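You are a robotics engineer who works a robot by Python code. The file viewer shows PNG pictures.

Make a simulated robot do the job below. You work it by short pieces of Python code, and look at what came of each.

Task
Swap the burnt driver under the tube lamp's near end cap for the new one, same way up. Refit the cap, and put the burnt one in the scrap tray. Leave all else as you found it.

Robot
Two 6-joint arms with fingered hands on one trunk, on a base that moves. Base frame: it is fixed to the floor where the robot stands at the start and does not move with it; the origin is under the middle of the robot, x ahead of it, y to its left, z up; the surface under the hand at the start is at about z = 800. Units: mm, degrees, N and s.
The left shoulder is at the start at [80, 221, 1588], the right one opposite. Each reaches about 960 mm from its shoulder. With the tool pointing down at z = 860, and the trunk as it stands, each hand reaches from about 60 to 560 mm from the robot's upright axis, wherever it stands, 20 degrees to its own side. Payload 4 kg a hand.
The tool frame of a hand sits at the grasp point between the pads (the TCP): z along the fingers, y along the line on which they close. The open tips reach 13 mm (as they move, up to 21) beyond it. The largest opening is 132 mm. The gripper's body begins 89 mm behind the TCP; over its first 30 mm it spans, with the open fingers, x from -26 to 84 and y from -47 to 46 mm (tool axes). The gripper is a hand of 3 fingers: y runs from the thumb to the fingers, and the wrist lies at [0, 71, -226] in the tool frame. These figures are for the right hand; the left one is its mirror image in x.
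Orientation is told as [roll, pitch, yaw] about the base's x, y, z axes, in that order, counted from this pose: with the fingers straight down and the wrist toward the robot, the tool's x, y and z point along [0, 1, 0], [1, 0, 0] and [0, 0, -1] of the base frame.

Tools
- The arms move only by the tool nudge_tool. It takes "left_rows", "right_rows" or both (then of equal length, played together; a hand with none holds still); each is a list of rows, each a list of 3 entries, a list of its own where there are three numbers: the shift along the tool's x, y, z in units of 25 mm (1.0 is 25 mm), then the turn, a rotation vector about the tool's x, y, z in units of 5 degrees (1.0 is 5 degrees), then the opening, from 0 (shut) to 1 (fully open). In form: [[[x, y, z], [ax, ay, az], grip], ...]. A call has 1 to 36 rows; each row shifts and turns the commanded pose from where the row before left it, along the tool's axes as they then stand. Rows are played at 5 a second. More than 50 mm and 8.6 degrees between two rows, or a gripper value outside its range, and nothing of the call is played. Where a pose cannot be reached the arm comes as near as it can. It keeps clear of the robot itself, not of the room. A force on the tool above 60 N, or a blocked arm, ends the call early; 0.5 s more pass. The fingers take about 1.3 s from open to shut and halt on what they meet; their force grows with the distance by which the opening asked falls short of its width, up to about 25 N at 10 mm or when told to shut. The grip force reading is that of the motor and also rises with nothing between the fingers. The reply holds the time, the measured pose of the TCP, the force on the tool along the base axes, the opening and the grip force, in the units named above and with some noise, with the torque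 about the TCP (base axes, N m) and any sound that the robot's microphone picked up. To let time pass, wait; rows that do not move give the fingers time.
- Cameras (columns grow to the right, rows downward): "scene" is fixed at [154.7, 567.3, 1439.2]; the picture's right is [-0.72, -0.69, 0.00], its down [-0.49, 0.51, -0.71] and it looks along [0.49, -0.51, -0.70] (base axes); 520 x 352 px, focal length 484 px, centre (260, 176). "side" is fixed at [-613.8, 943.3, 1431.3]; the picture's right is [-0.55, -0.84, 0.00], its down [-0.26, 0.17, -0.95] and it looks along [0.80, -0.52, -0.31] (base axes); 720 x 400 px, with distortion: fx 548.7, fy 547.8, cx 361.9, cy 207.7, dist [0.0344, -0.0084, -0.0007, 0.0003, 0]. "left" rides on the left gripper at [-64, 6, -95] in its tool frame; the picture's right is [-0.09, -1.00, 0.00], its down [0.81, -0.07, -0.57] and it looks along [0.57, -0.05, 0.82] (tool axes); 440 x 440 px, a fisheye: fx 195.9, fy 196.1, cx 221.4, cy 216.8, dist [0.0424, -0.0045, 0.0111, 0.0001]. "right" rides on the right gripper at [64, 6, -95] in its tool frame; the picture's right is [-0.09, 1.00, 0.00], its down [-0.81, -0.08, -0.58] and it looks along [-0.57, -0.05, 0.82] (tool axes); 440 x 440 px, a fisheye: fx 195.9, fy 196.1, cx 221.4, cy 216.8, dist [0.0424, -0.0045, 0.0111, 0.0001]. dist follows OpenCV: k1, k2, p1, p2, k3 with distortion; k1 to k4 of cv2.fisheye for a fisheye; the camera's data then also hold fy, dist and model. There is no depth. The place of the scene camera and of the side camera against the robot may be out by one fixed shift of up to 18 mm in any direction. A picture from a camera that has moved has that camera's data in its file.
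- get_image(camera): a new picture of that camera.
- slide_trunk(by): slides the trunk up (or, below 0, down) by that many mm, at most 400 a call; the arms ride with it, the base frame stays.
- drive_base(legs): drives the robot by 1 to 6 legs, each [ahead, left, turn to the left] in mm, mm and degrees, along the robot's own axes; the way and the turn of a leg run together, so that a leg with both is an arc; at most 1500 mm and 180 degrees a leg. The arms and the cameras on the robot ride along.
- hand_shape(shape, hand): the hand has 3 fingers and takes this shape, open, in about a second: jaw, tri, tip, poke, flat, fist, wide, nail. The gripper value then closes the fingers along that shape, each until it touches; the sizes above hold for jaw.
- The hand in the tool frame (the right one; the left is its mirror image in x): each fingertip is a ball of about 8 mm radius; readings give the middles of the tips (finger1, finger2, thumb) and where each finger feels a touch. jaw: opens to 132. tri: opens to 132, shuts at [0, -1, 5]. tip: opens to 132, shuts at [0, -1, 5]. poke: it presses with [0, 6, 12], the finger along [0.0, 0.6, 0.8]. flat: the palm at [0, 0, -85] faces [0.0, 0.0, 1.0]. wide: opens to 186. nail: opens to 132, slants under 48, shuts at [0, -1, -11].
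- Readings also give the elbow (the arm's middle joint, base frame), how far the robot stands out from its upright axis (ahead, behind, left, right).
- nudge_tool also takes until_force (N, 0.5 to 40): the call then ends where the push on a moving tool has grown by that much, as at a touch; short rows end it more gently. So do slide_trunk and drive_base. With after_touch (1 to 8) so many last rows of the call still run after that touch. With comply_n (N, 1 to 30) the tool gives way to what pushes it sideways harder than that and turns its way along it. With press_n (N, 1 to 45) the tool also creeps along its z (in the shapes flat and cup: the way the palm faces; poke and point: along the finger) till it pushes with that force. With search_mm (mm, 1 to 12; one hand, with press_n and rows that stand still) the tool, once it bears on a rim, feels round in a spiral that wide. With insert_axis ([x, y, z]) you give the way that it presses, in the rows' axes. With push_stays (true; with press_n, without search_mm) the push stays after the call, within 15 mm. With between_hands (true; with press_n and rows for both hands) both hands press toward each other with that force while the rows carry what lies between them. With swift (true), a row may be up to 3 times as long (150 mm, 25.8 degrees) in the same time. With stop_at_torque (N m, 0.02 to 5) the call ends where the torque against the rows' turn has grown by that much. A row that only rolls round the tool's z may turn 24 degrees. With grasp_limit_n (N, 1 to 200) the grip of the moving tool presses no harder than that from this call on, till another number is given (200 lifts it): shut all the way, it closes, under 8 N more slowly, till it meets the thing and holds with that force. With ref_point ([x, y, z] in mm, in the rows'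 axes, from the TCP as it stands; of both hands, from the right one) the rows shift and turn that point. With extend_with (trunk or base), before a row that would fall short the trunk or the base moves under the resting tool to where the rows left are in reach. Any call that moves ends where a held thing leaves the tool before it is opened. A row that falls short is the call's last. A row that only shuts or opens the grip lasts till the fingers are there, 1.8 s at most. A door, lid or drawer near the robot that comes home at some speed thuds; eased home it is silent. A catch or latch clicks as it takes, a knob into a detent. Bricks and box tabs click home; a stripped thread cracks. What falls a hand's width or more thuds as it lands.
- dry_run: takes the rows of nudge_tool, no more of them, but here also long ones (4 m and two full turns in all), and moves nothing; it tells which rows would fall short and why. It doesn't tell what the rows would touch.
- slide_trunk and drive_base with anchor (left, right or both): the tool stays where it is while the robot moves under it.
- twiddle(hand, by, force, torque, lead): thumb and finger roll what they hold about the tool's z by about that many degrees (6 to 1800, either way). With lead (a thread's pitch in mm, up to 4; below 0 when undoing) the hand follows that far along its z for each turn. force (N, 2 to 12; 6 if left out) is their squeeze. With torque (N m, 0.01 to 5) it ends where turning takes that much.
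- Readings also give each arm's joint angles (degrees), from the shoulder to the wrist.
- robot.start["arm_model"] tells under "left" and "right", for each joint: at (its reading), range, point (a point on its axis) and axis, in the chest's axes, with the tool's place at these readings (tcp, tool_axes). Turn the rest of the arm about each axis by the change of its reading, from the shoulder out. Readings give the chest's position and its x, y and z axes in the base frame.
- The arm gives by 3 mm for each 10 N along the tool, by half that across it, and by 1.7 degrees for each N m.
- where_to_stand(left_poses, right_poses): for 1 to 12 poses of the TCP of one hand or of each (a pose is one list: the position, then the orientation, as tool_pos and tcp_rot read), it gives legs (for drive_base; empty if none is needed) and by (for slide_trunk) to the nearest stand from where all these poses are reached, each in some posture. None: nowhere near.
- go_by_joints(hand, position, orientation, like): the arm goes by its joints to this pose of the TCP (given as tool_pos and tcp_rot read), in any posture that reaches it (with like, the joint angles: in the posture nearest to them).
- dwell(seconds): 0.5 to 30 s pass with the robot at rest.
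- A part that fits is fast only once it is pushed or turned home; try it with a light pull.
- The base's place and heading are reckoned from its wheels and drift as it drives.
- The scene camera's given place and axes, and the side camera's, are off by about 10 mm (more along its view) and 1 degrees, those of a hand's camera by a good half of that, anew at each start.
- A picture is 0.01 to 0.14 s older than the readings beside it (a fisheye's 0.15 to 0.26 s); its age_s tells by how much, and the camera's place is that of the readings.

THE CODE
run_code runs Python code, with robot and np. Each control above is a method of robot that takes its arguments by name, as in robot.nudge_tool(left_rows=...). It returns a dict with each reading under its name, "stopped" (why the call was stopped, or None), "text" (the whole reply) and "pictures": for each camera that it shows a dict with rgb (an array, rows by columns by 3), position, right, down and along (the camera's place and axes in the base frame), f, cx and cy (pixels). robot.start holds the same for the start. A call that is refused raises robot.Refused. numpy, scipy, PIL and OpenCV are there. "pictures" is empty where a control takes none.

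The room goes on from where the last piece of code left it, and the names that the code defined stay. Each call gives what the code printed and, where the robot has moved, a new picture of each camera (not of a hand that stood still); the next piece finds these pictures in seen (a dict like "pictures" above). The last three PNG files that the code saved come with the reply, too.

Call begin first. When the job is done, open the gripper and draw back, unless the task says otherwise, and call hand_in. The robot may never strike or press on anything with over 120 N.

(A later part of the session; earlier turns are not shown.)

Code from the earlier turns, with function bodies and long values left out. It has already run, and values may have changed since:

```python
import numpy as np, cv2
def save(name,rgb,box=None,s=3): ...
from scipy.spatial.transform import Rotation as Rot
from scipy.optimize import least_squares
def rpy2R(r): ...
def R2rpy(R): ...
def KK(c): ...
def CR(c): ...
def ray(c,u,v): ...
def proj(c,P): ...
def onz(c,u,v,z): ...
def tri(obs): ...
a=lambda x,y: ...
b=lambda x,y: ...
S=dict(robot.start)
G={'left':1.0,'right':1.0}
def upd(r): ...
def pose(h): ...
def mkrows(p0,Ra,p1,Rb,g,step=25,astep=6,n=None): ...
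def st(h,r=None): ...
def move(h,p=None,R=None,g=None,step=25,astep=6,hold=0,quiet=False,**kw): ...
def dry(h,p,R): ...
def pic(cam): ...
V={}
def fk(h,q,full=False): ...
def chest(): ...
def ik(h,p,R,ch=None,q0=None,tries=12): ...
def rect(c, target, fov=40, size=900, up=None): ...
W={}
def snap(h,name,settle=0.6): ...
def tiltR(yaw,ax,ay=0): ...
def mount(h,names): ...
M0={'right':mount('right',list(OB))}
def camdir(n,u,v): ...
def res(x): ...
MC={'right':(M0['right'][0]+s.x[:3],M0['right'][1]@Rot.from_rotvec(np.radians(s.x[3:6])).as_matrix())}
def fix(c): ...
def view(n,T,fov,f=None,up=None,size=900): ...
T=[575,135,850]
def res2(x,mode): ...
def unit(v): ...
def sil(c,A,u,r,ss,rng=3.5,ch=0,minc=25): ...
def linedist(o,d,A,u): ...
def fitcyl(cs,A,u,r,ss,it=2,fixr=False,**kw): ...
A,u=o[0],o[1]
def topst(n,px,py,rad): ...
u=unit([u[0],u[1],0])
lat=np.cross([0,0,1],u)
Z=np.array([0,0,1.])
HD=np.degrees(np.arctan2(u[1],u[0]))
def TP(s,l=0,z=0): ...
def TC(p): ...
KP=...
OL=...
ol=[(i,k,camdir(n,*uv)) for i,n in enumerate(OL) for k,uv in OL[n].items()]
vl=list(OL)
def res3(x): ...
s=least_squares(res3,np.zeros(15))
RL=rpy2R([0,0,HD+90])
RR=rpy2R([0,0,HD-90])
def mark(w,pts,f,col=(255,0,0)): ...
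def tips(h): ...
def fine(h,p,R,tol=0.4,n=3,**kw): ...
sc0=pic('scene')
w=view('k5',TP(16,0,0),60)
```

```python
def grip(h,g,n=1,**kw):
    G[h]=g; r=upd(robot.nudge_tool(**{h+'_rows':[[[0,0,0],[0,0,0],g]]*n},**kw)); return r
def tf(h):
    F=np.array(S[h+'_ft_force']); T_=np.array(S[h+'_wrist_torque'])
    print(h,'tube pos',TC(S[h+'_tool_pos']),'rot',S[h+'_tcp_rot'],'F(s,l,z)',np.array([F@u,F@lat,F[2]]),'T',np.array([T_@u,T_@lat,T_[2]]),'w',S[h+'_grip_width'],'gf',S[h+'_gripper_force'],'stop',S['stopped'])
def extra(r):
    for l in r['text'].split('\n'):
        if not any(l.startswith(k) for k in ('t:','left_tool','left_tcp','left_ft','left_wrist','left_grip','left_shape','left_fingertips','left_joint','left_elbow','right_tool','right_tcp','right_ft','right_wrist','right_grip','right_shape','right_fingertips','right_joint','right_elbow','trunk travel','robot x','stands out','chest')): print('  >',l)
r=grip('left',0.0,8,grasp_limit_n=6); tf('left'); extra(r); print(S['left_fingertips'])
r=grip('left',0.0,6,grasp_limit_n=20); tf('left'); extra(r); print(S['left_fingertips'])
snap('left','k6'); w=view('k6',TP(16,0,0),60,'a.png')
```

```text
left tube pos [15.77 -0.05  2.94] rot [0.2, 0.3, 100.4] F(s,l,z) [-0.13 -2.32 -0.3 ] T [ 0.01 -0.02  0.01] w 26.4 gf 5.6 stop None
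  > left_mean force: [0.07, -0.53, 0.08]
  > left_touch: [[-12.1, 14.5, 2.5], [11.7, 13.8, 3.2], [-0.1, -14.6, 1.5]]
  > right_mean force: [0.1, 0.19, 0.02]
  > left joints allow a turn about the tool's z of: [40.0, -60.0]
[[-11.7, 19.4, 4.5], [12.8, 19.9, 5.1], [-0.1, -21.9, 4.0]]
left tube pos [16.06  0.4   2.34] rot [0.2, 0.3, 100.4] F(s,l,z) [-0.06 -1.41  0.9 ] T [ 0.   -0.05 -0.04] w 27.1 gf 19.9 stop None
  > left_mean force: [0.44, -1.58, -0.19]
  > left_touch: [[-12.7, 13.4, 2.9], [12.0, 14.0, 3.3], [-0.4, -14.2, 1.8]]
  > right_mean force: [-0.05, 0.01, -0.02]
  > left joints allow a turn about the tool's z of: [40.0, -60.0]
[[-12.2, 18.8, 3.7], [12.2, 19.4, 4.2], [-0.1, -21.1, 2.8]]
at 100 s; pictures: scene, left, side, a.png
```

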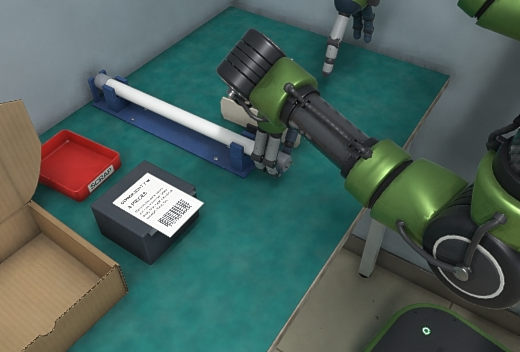

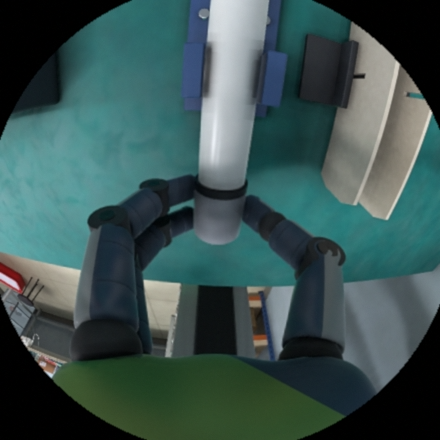

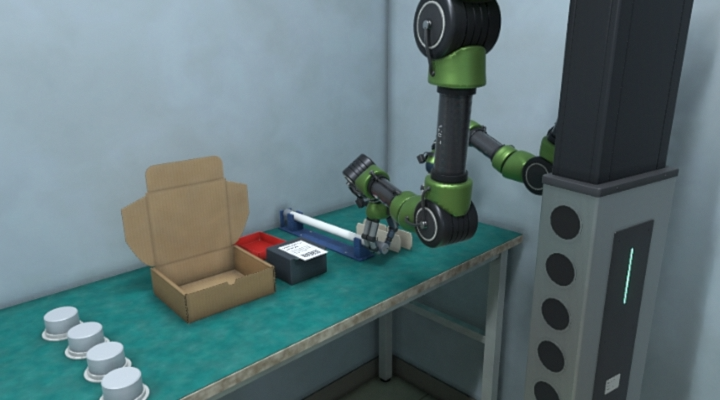

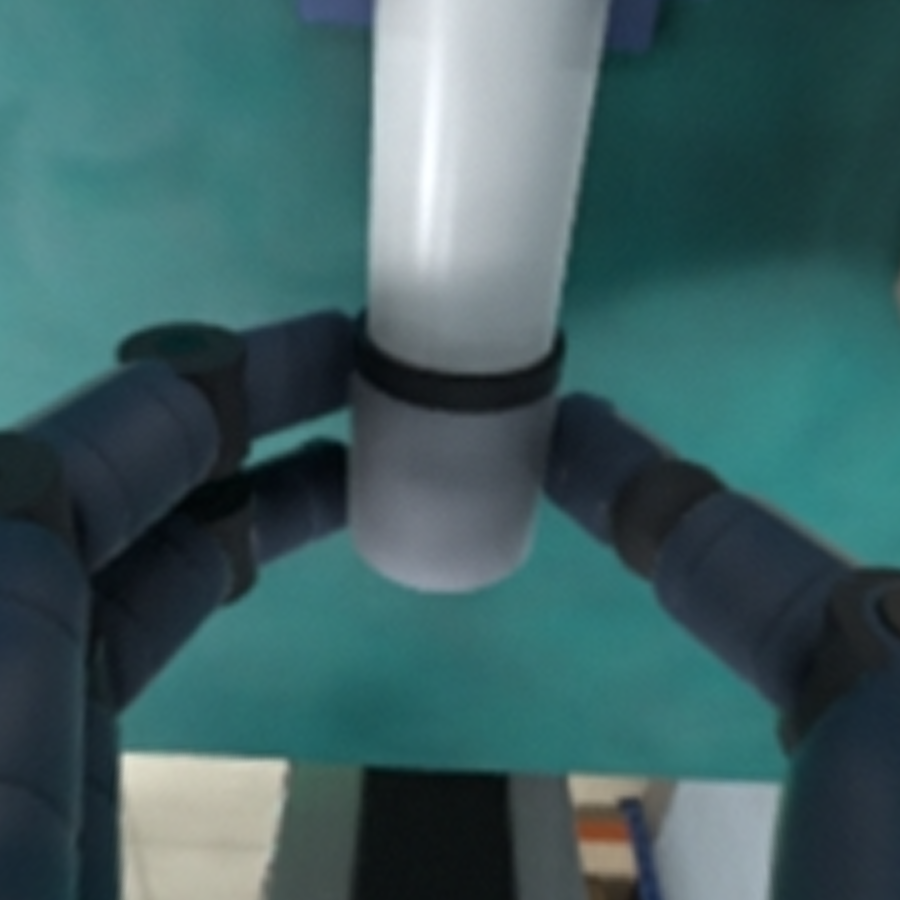

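```python
CAPHOME=pose('left'); print(CAPHOME, S['left_joint angles'])
def rel(h,d,n=1,rv=(0,0,0),hold=2,show=True,**kw):
    """relative move, d in tube axes (s,l,z), rv in tube axes, deg"""
    p,R=pose(h); B=np.array([u,lat,Z]).T
    dw=B@np.array(d,float); R1=Rot.from_rotvec(np.radians(B@np.array(rv,float))).as_matrix()@R
    rows=mkrows(p,R,p+dw,R1,G[h],n=n)+[[[0,0,0],[0,0,0],G[h]]]*hold
    r=upd(robot.nudge_tool(**{h+'_rows':rows},**kw))
    if show:
        tf(h)
        for l in r['text'].split('\n'):
            if 'sound' in l or 'heard' in l or 'click' in l or 'thud' in l: print('  >>',l)
    return r
for i in range(5):
    r=rel('left',[-1.5,0,0],n=2)
    if abs(np.array(S['left_ft_force'])@u)>18: break
extra(r)
snap('left','k7'); w=view('k7',TP(16,0,0),60,'a.png')
sc1=pic('scene')
save('b.png',np.vstack([sc0['rgb'][60:125,80:170],sc1['rgb'][60:125,80:170]]),None,7)
```

```text
(array([545.2, 127. , 851. ]), array([[-0.98, -0.18, -0.  ],
       [-0.18,  0.98, -0.01],
       [ 0.  , -0.01, -1.  ]])) [-3.8, -4.3, 0.0, 105.1, 38.9, -89.3, 107.7]
left tube pos [15.68  0.57  2.54] rot [0.1, 0.4, 100.4] F(s,l,z) [ 1.32 -2.18  0.3 ] T [-0.02 -0.01 -0.01] w 27.1 gf 19.7 stop None
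left tube pos [16.28 -0.56  1.94] rot [0.0, 0.4, 100.4] F(s,l,z) [ 3.03 -2.3  -0.3 ] T [ 0.01 -0.    0.  ] w 27.1 gf 19.9 stop None
left tube pos [10.94  0.24  3.04] rot [0.1, 0.4, 100.4] F(s,l,z) [ 0.29 -1.68 -0.2 ] T [ 0.    0.01 -0.04] w 27.1 gf 19.7 stop None
  >> heard: pop
left tube pos [10.87  0.97  3.14] rot [0.1, 0.4, 100.4] F(s,l,z) [ 0.36 -0.27  0.9 ] T [ 0.01 -0.03  0.  ] w 27.3 gf 19.9 stop None
left tube pos [10.66  0.91  3.24] rot [0.1, 0.4, 100.4] F(s,l,z) [ 0.65 -0.33  0.2 ] T [ 0.    0.   -0.02] w 27.3 gf 20.3 stop None
  > left_mean force: [0.11, -0.47, 0.01]
  > left_touch: [[-12.0, 14.5, 3.3], [12.1, 14.2, 3.3], [-0.4, -14.1, 2.3]]
  > right_mean force: [0.43, -0.09, -0.08]
  > left joints allow a turn about the tool's z of: [40.0, -60.0]
at 105 s; pictures: scene, left, side, a.png, b.png
```

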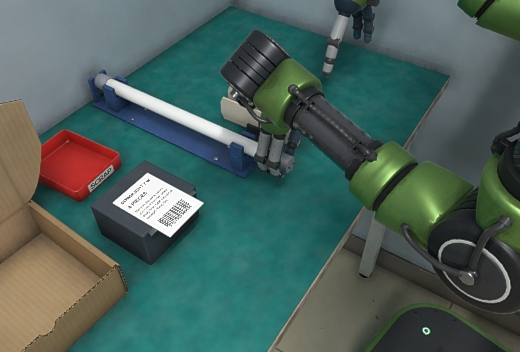

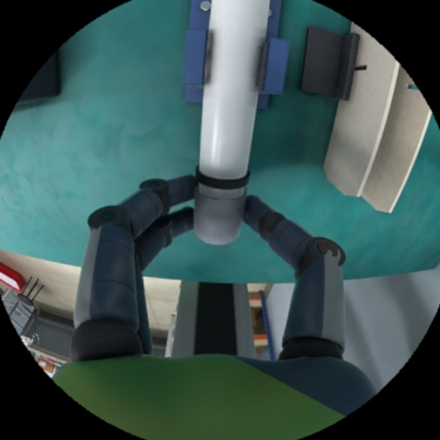

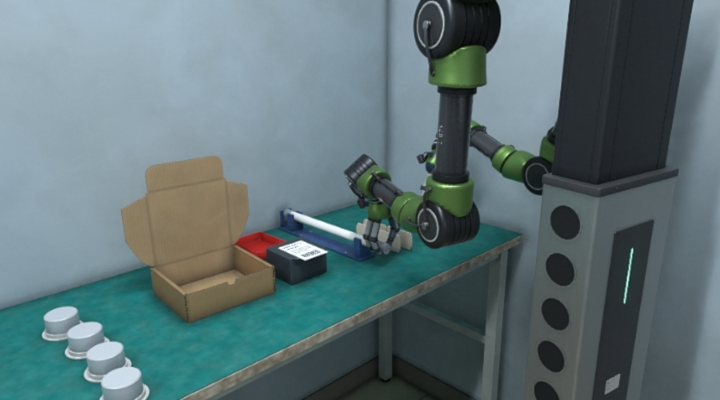

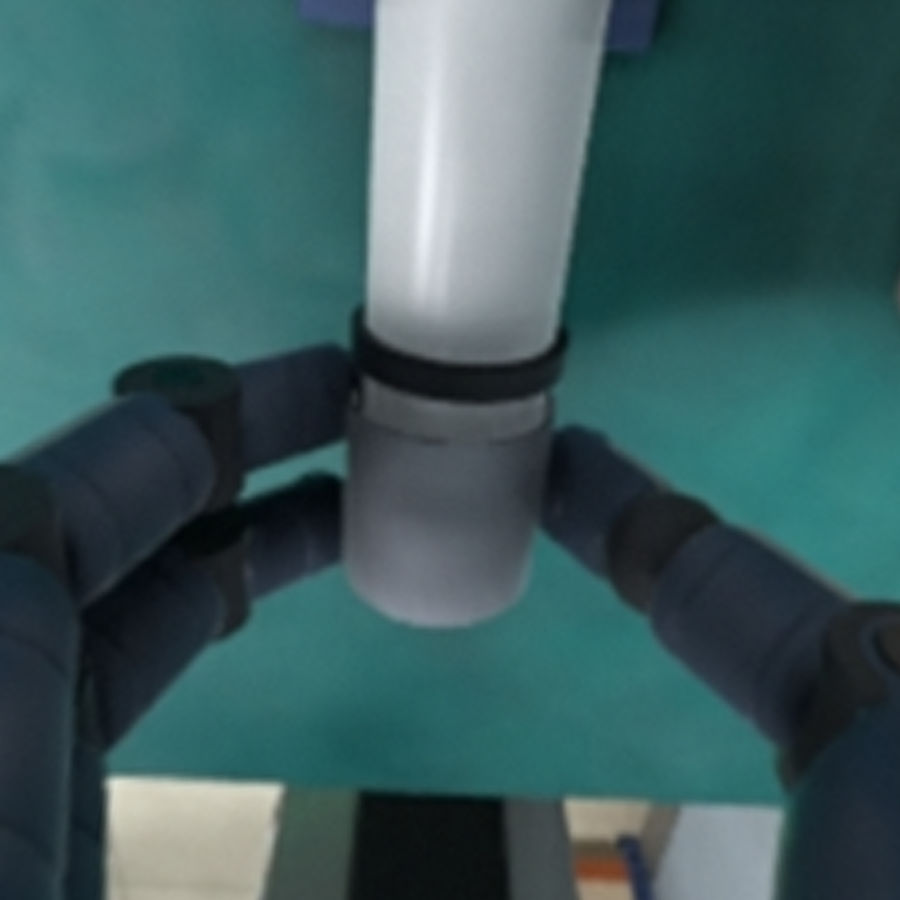

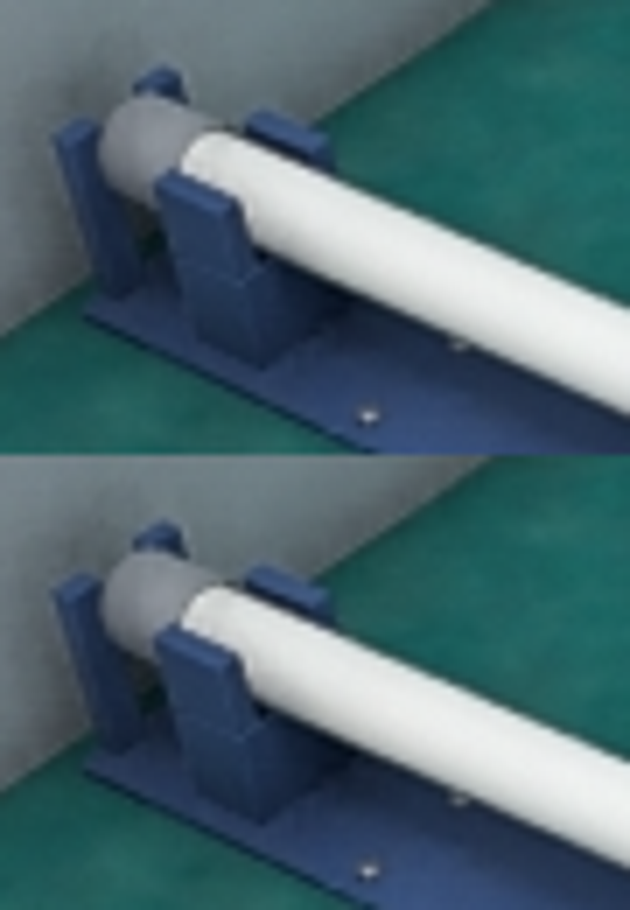

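```python
CAPPATH=[]
for i in range(5):
    r=rel('left',[-8,0,0],n=3,until_force=6)
    CAPPATH.append(pose('left'))
    if r['stopped']: break
    snap('left','kc%d'%i,0.5)
ims=[view('kc%d'%i,TP(10,0,0),50,size=450)['rgb'] for i in (0,1,2,4)]
save('a.png',np.vstack([np.hstack(ims[:2]),np.hstack(ims[2:])]),None,1.1)
```

```text
left tube pos [0.85 0.71 3.04] rot [0.1, 0.4, 100.4] F(s,l,z) [0.74 0.17 0.5 ] T [-0.03 -0.04 -0.01] w 27.4 gf 20.0 stop None
left tube pos [-7.65  1.49  3.34] rot [0.1, 0.4, 100.4] F(s,l,z) [ 0.41  0.02 -0.4 ] T [-0.02  0.01  0.01] w 27.4 gf 19.9 stop None
left tube pos [-14.28   1.92   2.44] rot [0.1, 0.4, 100.4] F(s,l,z) [ 0.8  -0.05  0.6 ] T [ 0.    0.   -0.02] w 27.4 gf 20.0 stop None
left tube pos [-23.63   1.44   2.64] rot [0.1, 0.4, 100.4] F(s,l,z) [-0.16  0.23 -1.1 ] T [-0.02 -0.01  0.01] w 27.4 gf 19.3 stop None
left tube pos [-31.15   2.04   2.84] rot [0.1, 0.4, 100.4] F(s,l,z) [ 0.2  -0.04 -0.7 ] T [ 0.01 -0.02 -0.01] w 26.9 gf 19.9 stop None
at 114 s; pictures: scene, left, side, a.png
```

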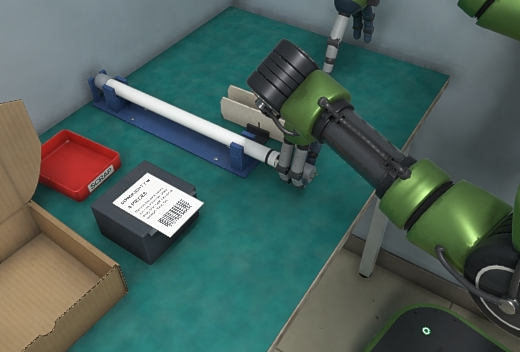

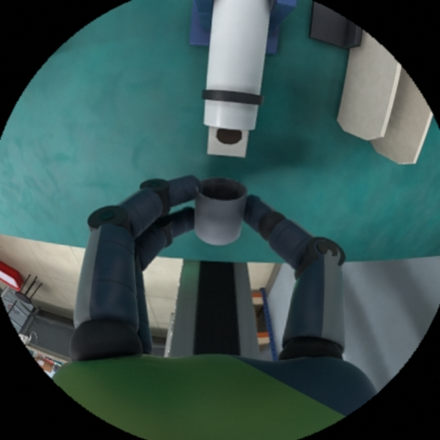

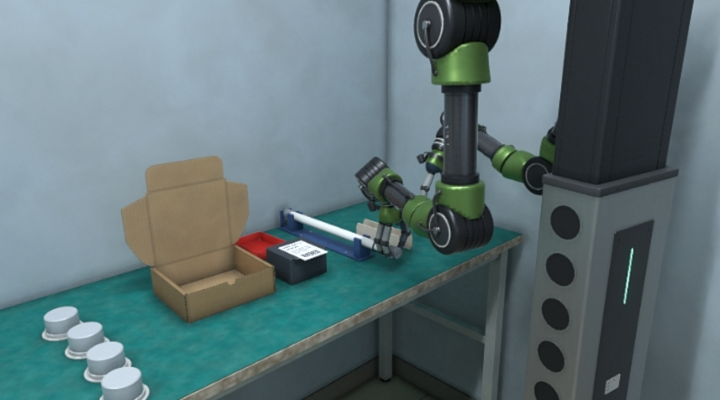

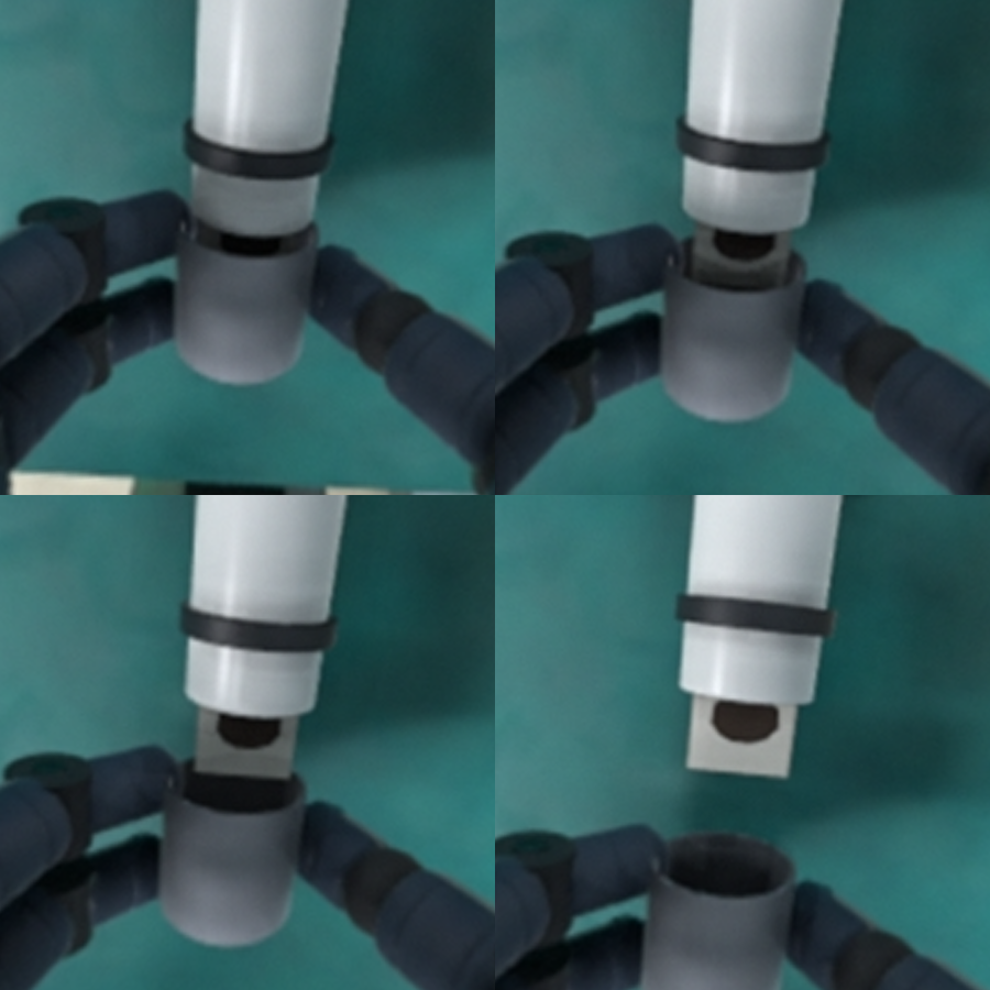

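```python
rel('left',[-30,0,0],n=3); snap('left','kd',0.5); view('kd',TP(15,0,0),35,'a.png')
for y in (145,170,190): print(y,ik('left',TP(-20,140,10),[0,0,y],tries=1))
move('left',TP(-60,60,25),[0,0,130])
move('left',TP(-20,150,15),[0,0,175]); snap('left','ke'); view('ke',TP(15,0,0),25,'b.png',up=Z)
print(S['left_joint angles'],S['left_elbow'])
```

```text
left tube pos [-61.46   2.64   4.64] rot [0.1, 0.3, 100.4] F(s,l,z) [-0.02  0.41  0.1 ] T [0. 0. 0.] w 26.9 gf 20.1 stop None
145 [array([ 17.32, -18.23, 118.47,  31.72, -75.61, 126.47])]
170 [array([ 11.79, -21.17, 120.64,  15.65, -62.55, 155.6 ])]
190 []
left pos [458.6, 170.3, 873.1] rot [-0.1, 0.0, 130.0] F [-0.6, 0.0, 0.0] T [-0.01, 0.0, 0.0] w 27.0 gf 20.6 stop None
left pos [483.8, 268.0, 862.7] rot [-0.1, 0.3, 175.1] F [-0.7, 0.8, 0.4] T [0.01, 0.02, 0.02] w 26.9 gf 20.0 stop None
[12.6, -22.2, 0.0, 122.4, 12.7, -61.7, 160.3] [76.6, 198.2, 1063.2]
at 120 s; pictures: scene, left, side, a.png, b.png
```

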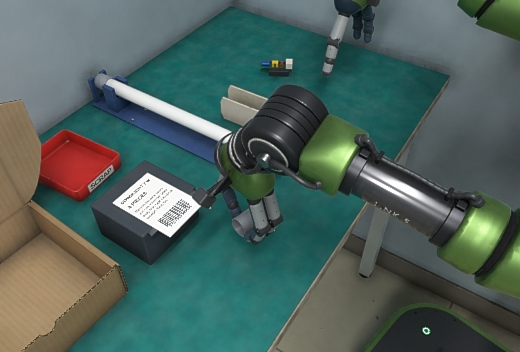

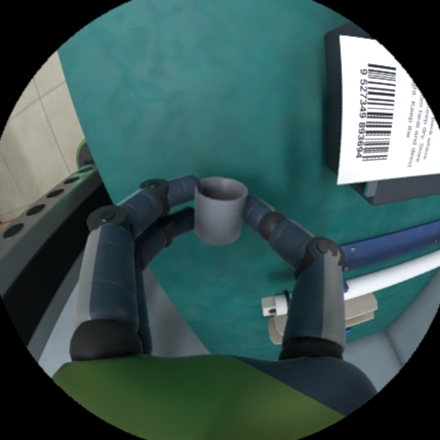

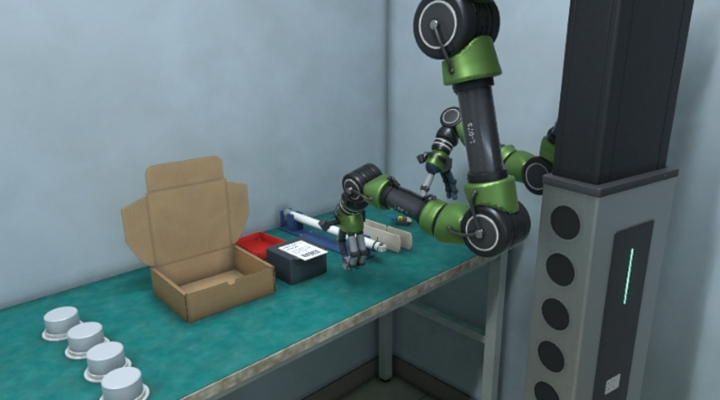

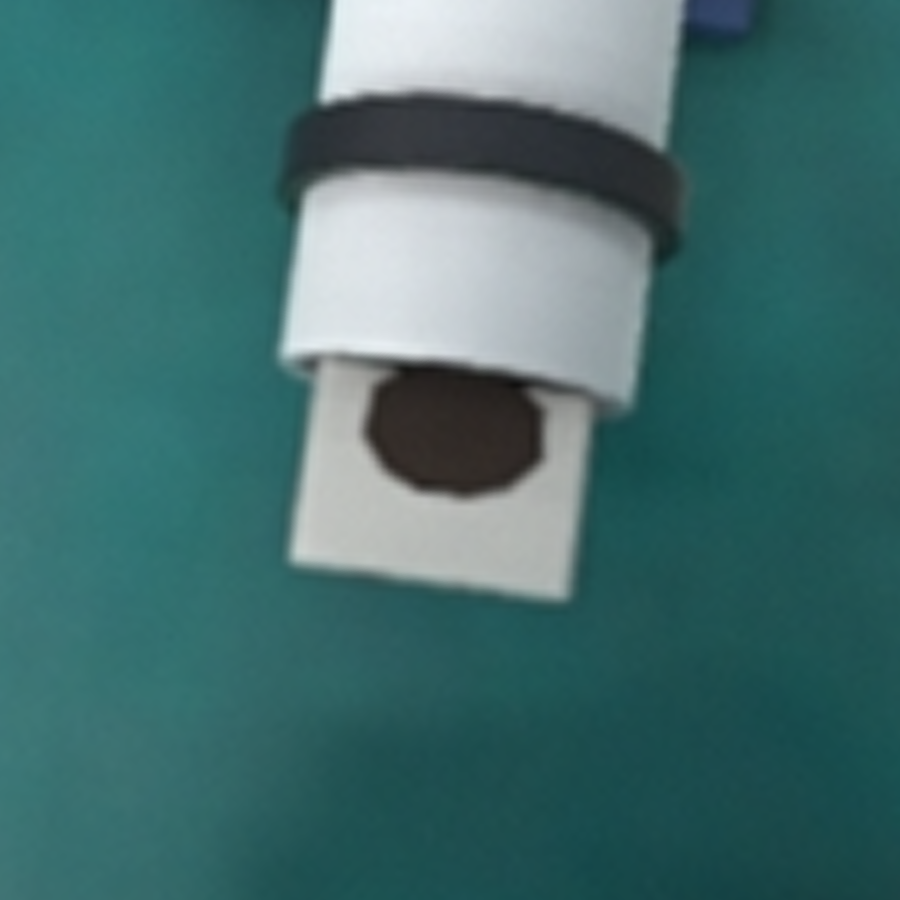

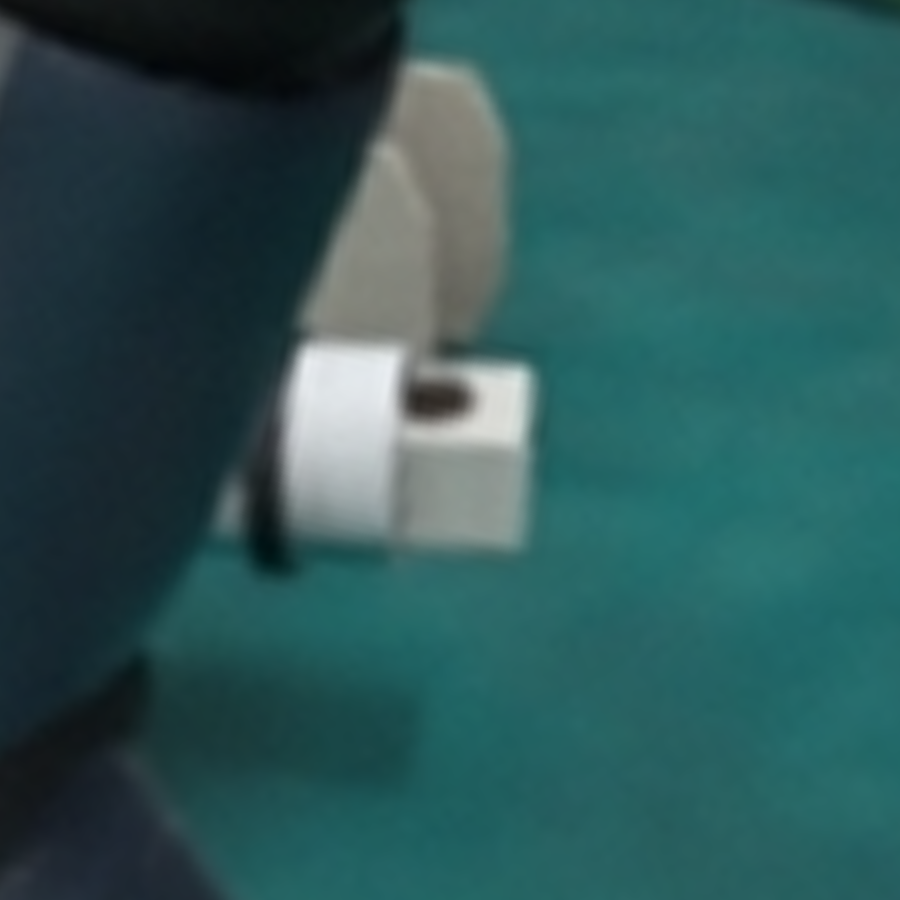

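```python
move('left',TP(-55,150,15),[0,0,172])
r=upd(robot.hand_shape(shape='tip',hand='right')); print(S['right_fingertips'],S['right_grip_width'])
grip('right',0.3,3); print(S['right_fingertips'],S['right_grip_width'])
move('right',[520,40,910],RR)
move('right',TP(-40,0,40),RR); snap('right','b1'); view('b1',TP(15),30,'a.png')
move('right',TP(10,-15,45),[0,0,-128]); snap('right','b2'); view('b2',TP(15),30,'b.png')
move('right',TP(-15,25,45),[0,0,-45]); snap('right','b3'); view('b3',TP(15),30,'c.png')
```

```text
left pos [448.0, 260.6, 864.5] rot [0.2, -0.1, 172.1] F [-0.7, 0.0, 0.0] T [0.01, 0.01, 0.02] w 26.9 gf 19.9 stop None
[[11.9, 74.3, 4.9], [-12.1, 74.2, 5.3], [0.6, -75.6, 4.0]] 131.8
[[11.5, 27.8, 5.0], [-11.4, 27.9, 5.5], [0.6, -28.5, 3.4]] 39.6
right pos [519.9, 39.0, 909.8] rot [-0.2, 0.0, -79.6] F [-0.9, 0.7, 0.1] T [0.01, 0.01, 0.02] w 39.7 gf 0.0 stop None
right pos [490.5, 117.1, 887.4] rot [0.4, -0.3, -79.1] F [0.0, 0.7, 0.3] T [0.01, -0.04, 0.01] w 39.7 gf 0.0 stop None
right pos [539.9, 110.3, 892.5] rot [-0.4, 0.1, -127.9] F [0.4, -0.3, 0.5] T [0.03, -0.02, -0.02] w 39.7 gf 0.1 stop None
right pos [511.1, 145.4, 894.5] rot [-0.2, -0.3, -45.5] F [-0.4, 0.3, -0.1] T [-0.03, -0.03, 0.0] w 39.7 gf 0.1 stop None
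at 135 s; pictures: scene, right, left, side, a.png, b.png, c.png
```

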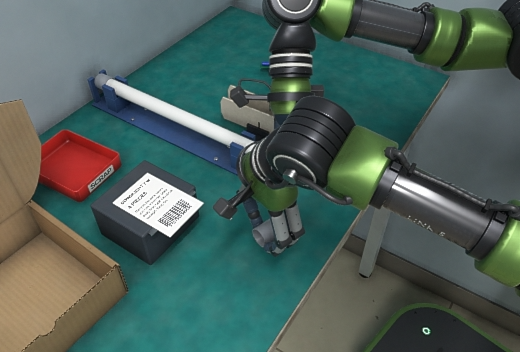

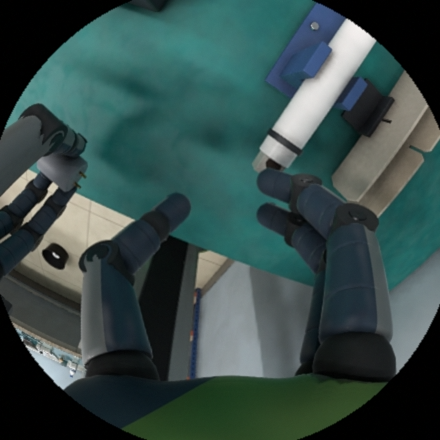

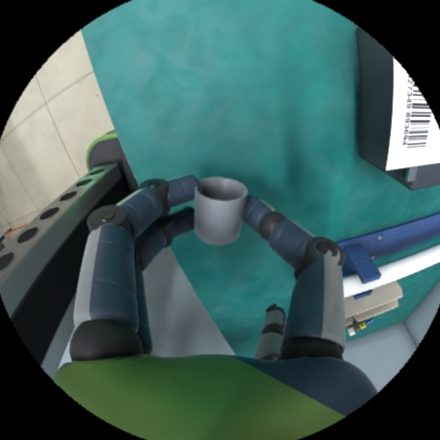

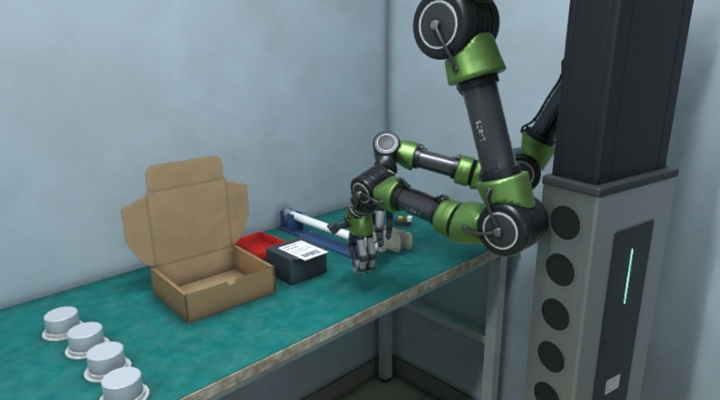

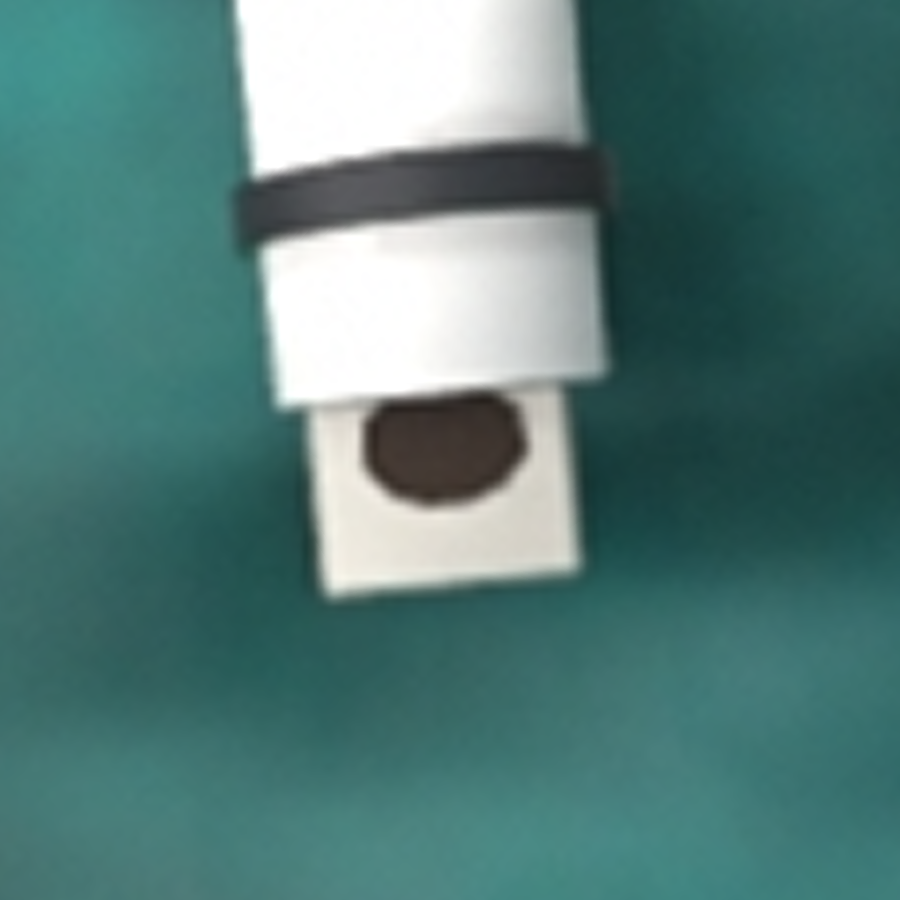

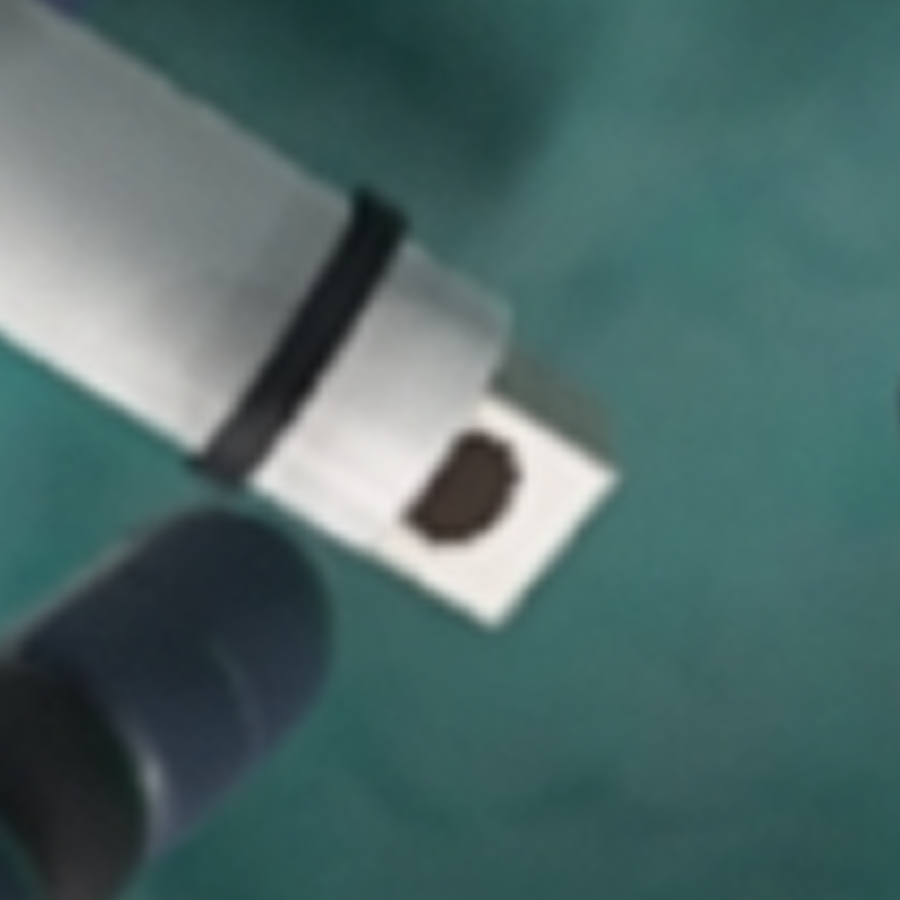

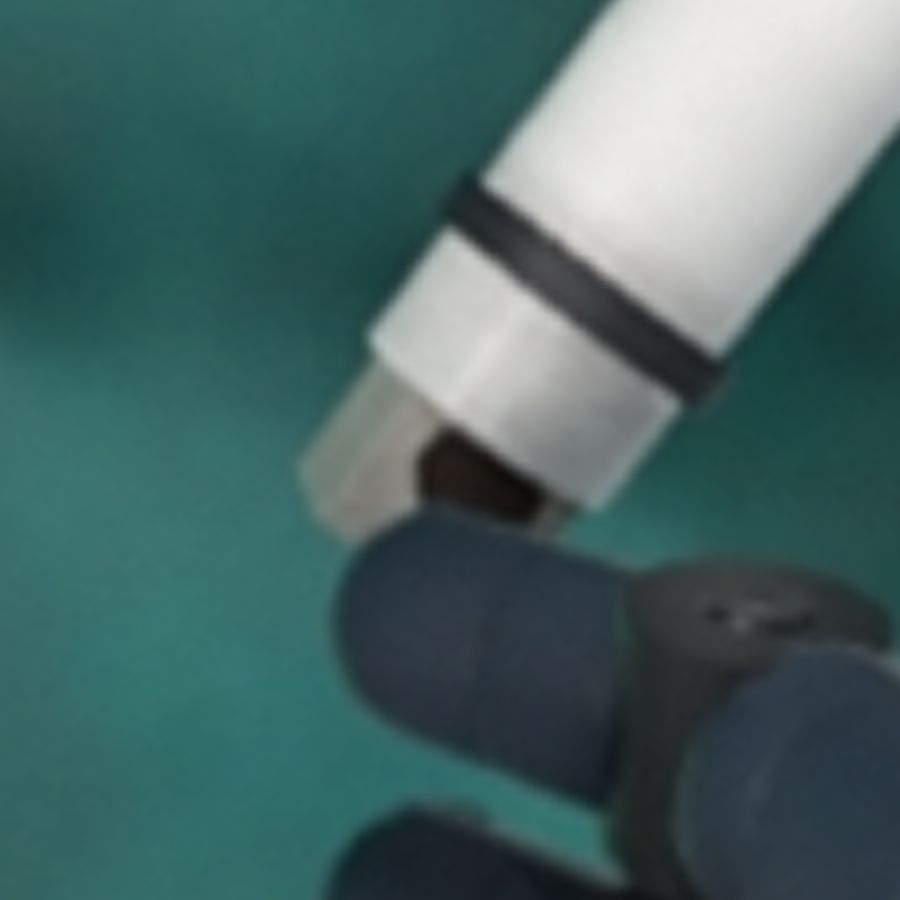

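```python
move('right',TP(-50,-20,70),RR)
for sh in ('tip','tri','nail'):
    upd(robot.hand_shape(shape=sh,hand='right'))
    for g in (0.3,0.2,0.14,0.07,0):
        grip('right',g,2); print(sh,g,S['right_fingertips'],S['right_grip_width'])
        if g==0.14: V['sh'+sh]=pic('right')
save('a.png',np.hstack([V['sh'+s_]['rgb'][130:380,70:400] for s_ in ('tip','tri','nail')]),None,1.5)
for nm,ob in dict(NL=[('b1',327,600),('b2',497,630),('kd',289,562),('ke',530,441)],NR=[('b1',582,574),('b2',620,475),('kd',571,602),('ke',537,363)]).items():
    X,e=tri([(W[n],a,b) for n,a,b in ob]); print(nm,TC(X),e)
    X,e=tri([(W[n],a,b) for n,a,b in ob[:2]]); print(nm,TC(X),e)
```

```text
right pos [484.9, 94.4, 918.4] rot [-0.1, 0.2, -79.1] F [0.1, -0.1, 0.0] T [-0.01, 0.0, -0.03] w 39.7 gf 0.0 stop None
tip 0.3 [[11.2, 28.3, 5.2], [-11.5, 27.8, 6.5], [0.4, -27.5, 4.3]] 38.0
tip 0.2 [[12.5, 20.5, 5.3], [-12.1, 21.1, 5.1], [0.3, -21.5, 4.1]] 25.8
tip 0.14 [[12.0, 16.7, 4.0], [-11.7, 17.0, 5.0], [0.4, -19.9, 5.1]] 17.9
tip 0.07 [[11.9, 10.9, 5.3], [-11.9, 11.0, 4.9], [0.1, -12.6, 4.0]] 8.1
tip 0 [[11.8, 0.4, 3.1], [-11.3, 1.3, 3.0], [-0.3, -0.7, 0.8]] 0.2
tri 0.3 [[12.4, 27.9, 6.3], [-11.8, 27.6, 5.8], [-0.1, -29.3, 3.7]] 38.6
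tri 0.2 [[11.6, 20.4, 5.1], [-12.2, 20.9, 5.2], [0.0, -22.2, 4.1]] 26.7
tri 0.14 [[12.0, 14.1, 3.9], [-11.9, 14.3, 3.4], [0.1, -13.8, 2.3]] 18.0
tri 0.07 [[12.1, 12.2, 5.0], [-12.3, 12.0, 5.0], [-1.1, -13.0, 3.8]] 9.2
tri 0 [[12.1, 1.1, 2.2], [-12.8, 1.1, 2.9], [-0.3, -0.8, 0.6]] 0.0
nail 0.3 [[11.4, 27.4, -11.3], [-11.5, 27.2, -10.7], [0.5, -29.0, -11.4]] 39.3
nail 0.2 [[11.0, 20.7, -10.7], [-12.4, 20.5, -11.2], [-0.2, -20.3, -13.2]] 26.8
nail 0.14 [[11.2, 16.9, -10.9], [-12.4, 16.8, -11.0], [0.3, -19.3, -12.3]] 19.2
nail 0.07 [[11.6, 11.4, -11.5], [-12.0, 11.9, -10.6], [-0.2, -12.8, -12.8]] 8.7
nail 0 [[11.7, 1.8, -13.1], [-12.0, 2.1, -13.1], [-0.4, -2.4, -15.5]] 0.1
NL [ 4.37 10.09  7.29] [0.4, 1.7, 0.7, 0.5]
NL [3.84 9.78 7.57] [1.1, 1.1]
NR [ 4.54 -9.57  7.55] [0.5, 1.5, 0.4, 0.7]
NR [ 3.95 -9.65  7.16] [1.0, 1.0]
at 160 s; pictures: scene, right, side, a.png
```

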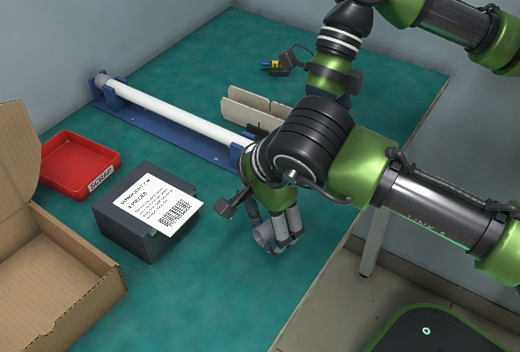

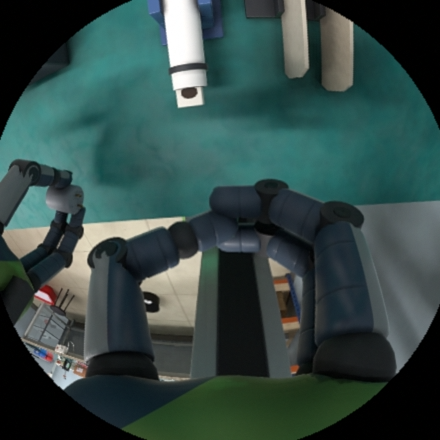

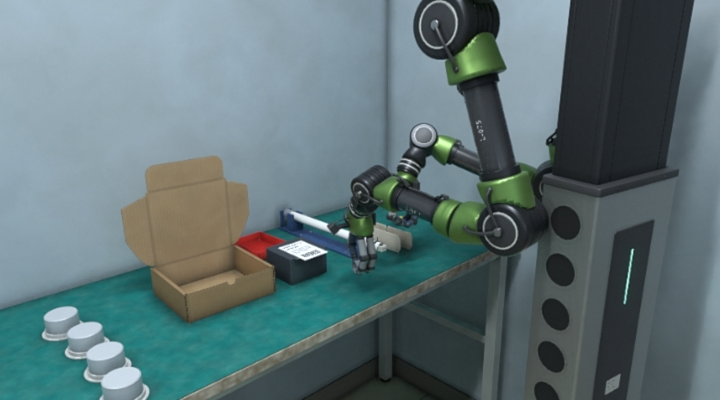

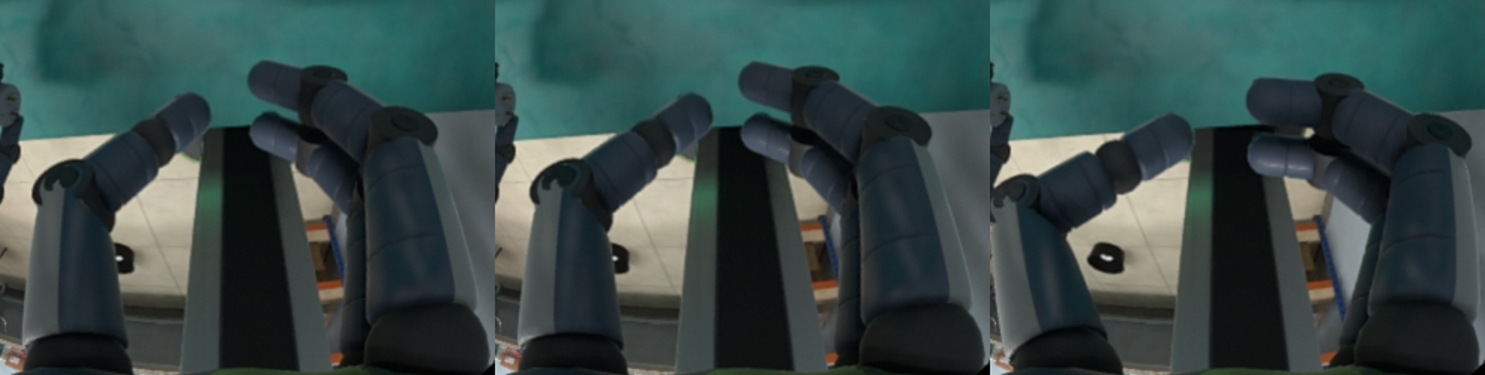

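```python
X,e=tri([(W['k3'],108,752),(fix(V['ke']),338,184)]); print('paper corner',TC(X),e)
o_,d_=ray(W['ke'],522,550); t_=(9.9-TC(o_)[1])/(d_@lat); print('block bottom',TC(o_+d_*t_))
o_,d_=ray(W['ke'],530,441); t_=(9.9-TC(o_)[1])/(d_@lat); print('block top',TC(o_+d_*t_))
o_,d_=ray(W['b1'],440,394); t_=(13.2-TC(o_)[2])/d_[2]; print('tube end',TC(o_+d_*t_))
upd(robot.hand_shape(shape='jaw',hand='right')); grip('right',0.3,2)
move('left',TP(-55,150,0),[0,0,115])
best=[]
for yw in (HD-90+19.8,HD-90-19.8):
    R=rpy2R([0,0,yw]); dd=R@np.array([12,33.4,0]); print(yw,dd@u,dd@lat); best.append((abs(dd@u),yw))
RE=rpy2R([0,0,min(best)[1]]); mid=np.array([6,-0.7,4.3])
pE=TP(9.8,0.2,1.0)-RE@mid
move('right',pE+Z*35,RE,hold=2); snap('right','b4')
print([TC(t) for t in tips('right')])
w=view('b4',TP(10,0,20),50); mark(w,tips('right')+[TP(4.3,10,7.4),TP(4.3,-9.6,7.4)],'a.png')
snap('left','kf'); view('kf',TP(10,0,10),35,'b.png',up=Z)
```

```text
paper corner [ 51.32 162.53  24.61] [2.2, 2.2]
block bottom [ 5.57  9.9  -7.57]
block top [4.9  9.9  7.01]
tube end [19.53 -0.1  13.2 ]
left pos [447.9, 260.5, 863.6] rot [0.2, -0.2, 169.9] F [-0.6, -0.2, 0.0] T [-0.02, 0.01, 0.04] w 26.5 gf 19.7 stop None
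-59.569987955144555 22.604415763643438 -27.360562640127633
-99.16998795514455 -0.023277308742021673 -35.490272726014624
right pos [530.9, 126.9, 889.4] rot [-0.2, 0.1, -99.3] F [-1.0, 0.3, 0.5] T [-0.02, -0.01, 0.0] w 39.7 gf 0.1 stop None
[array([  3.7 , -27.21,  34.97]), array([-19.25, -19.21,  35.41]), array([11.77, 29.96, 36.89])]
at 169 s; pictures: scene, right, side, a.png, b.png
```

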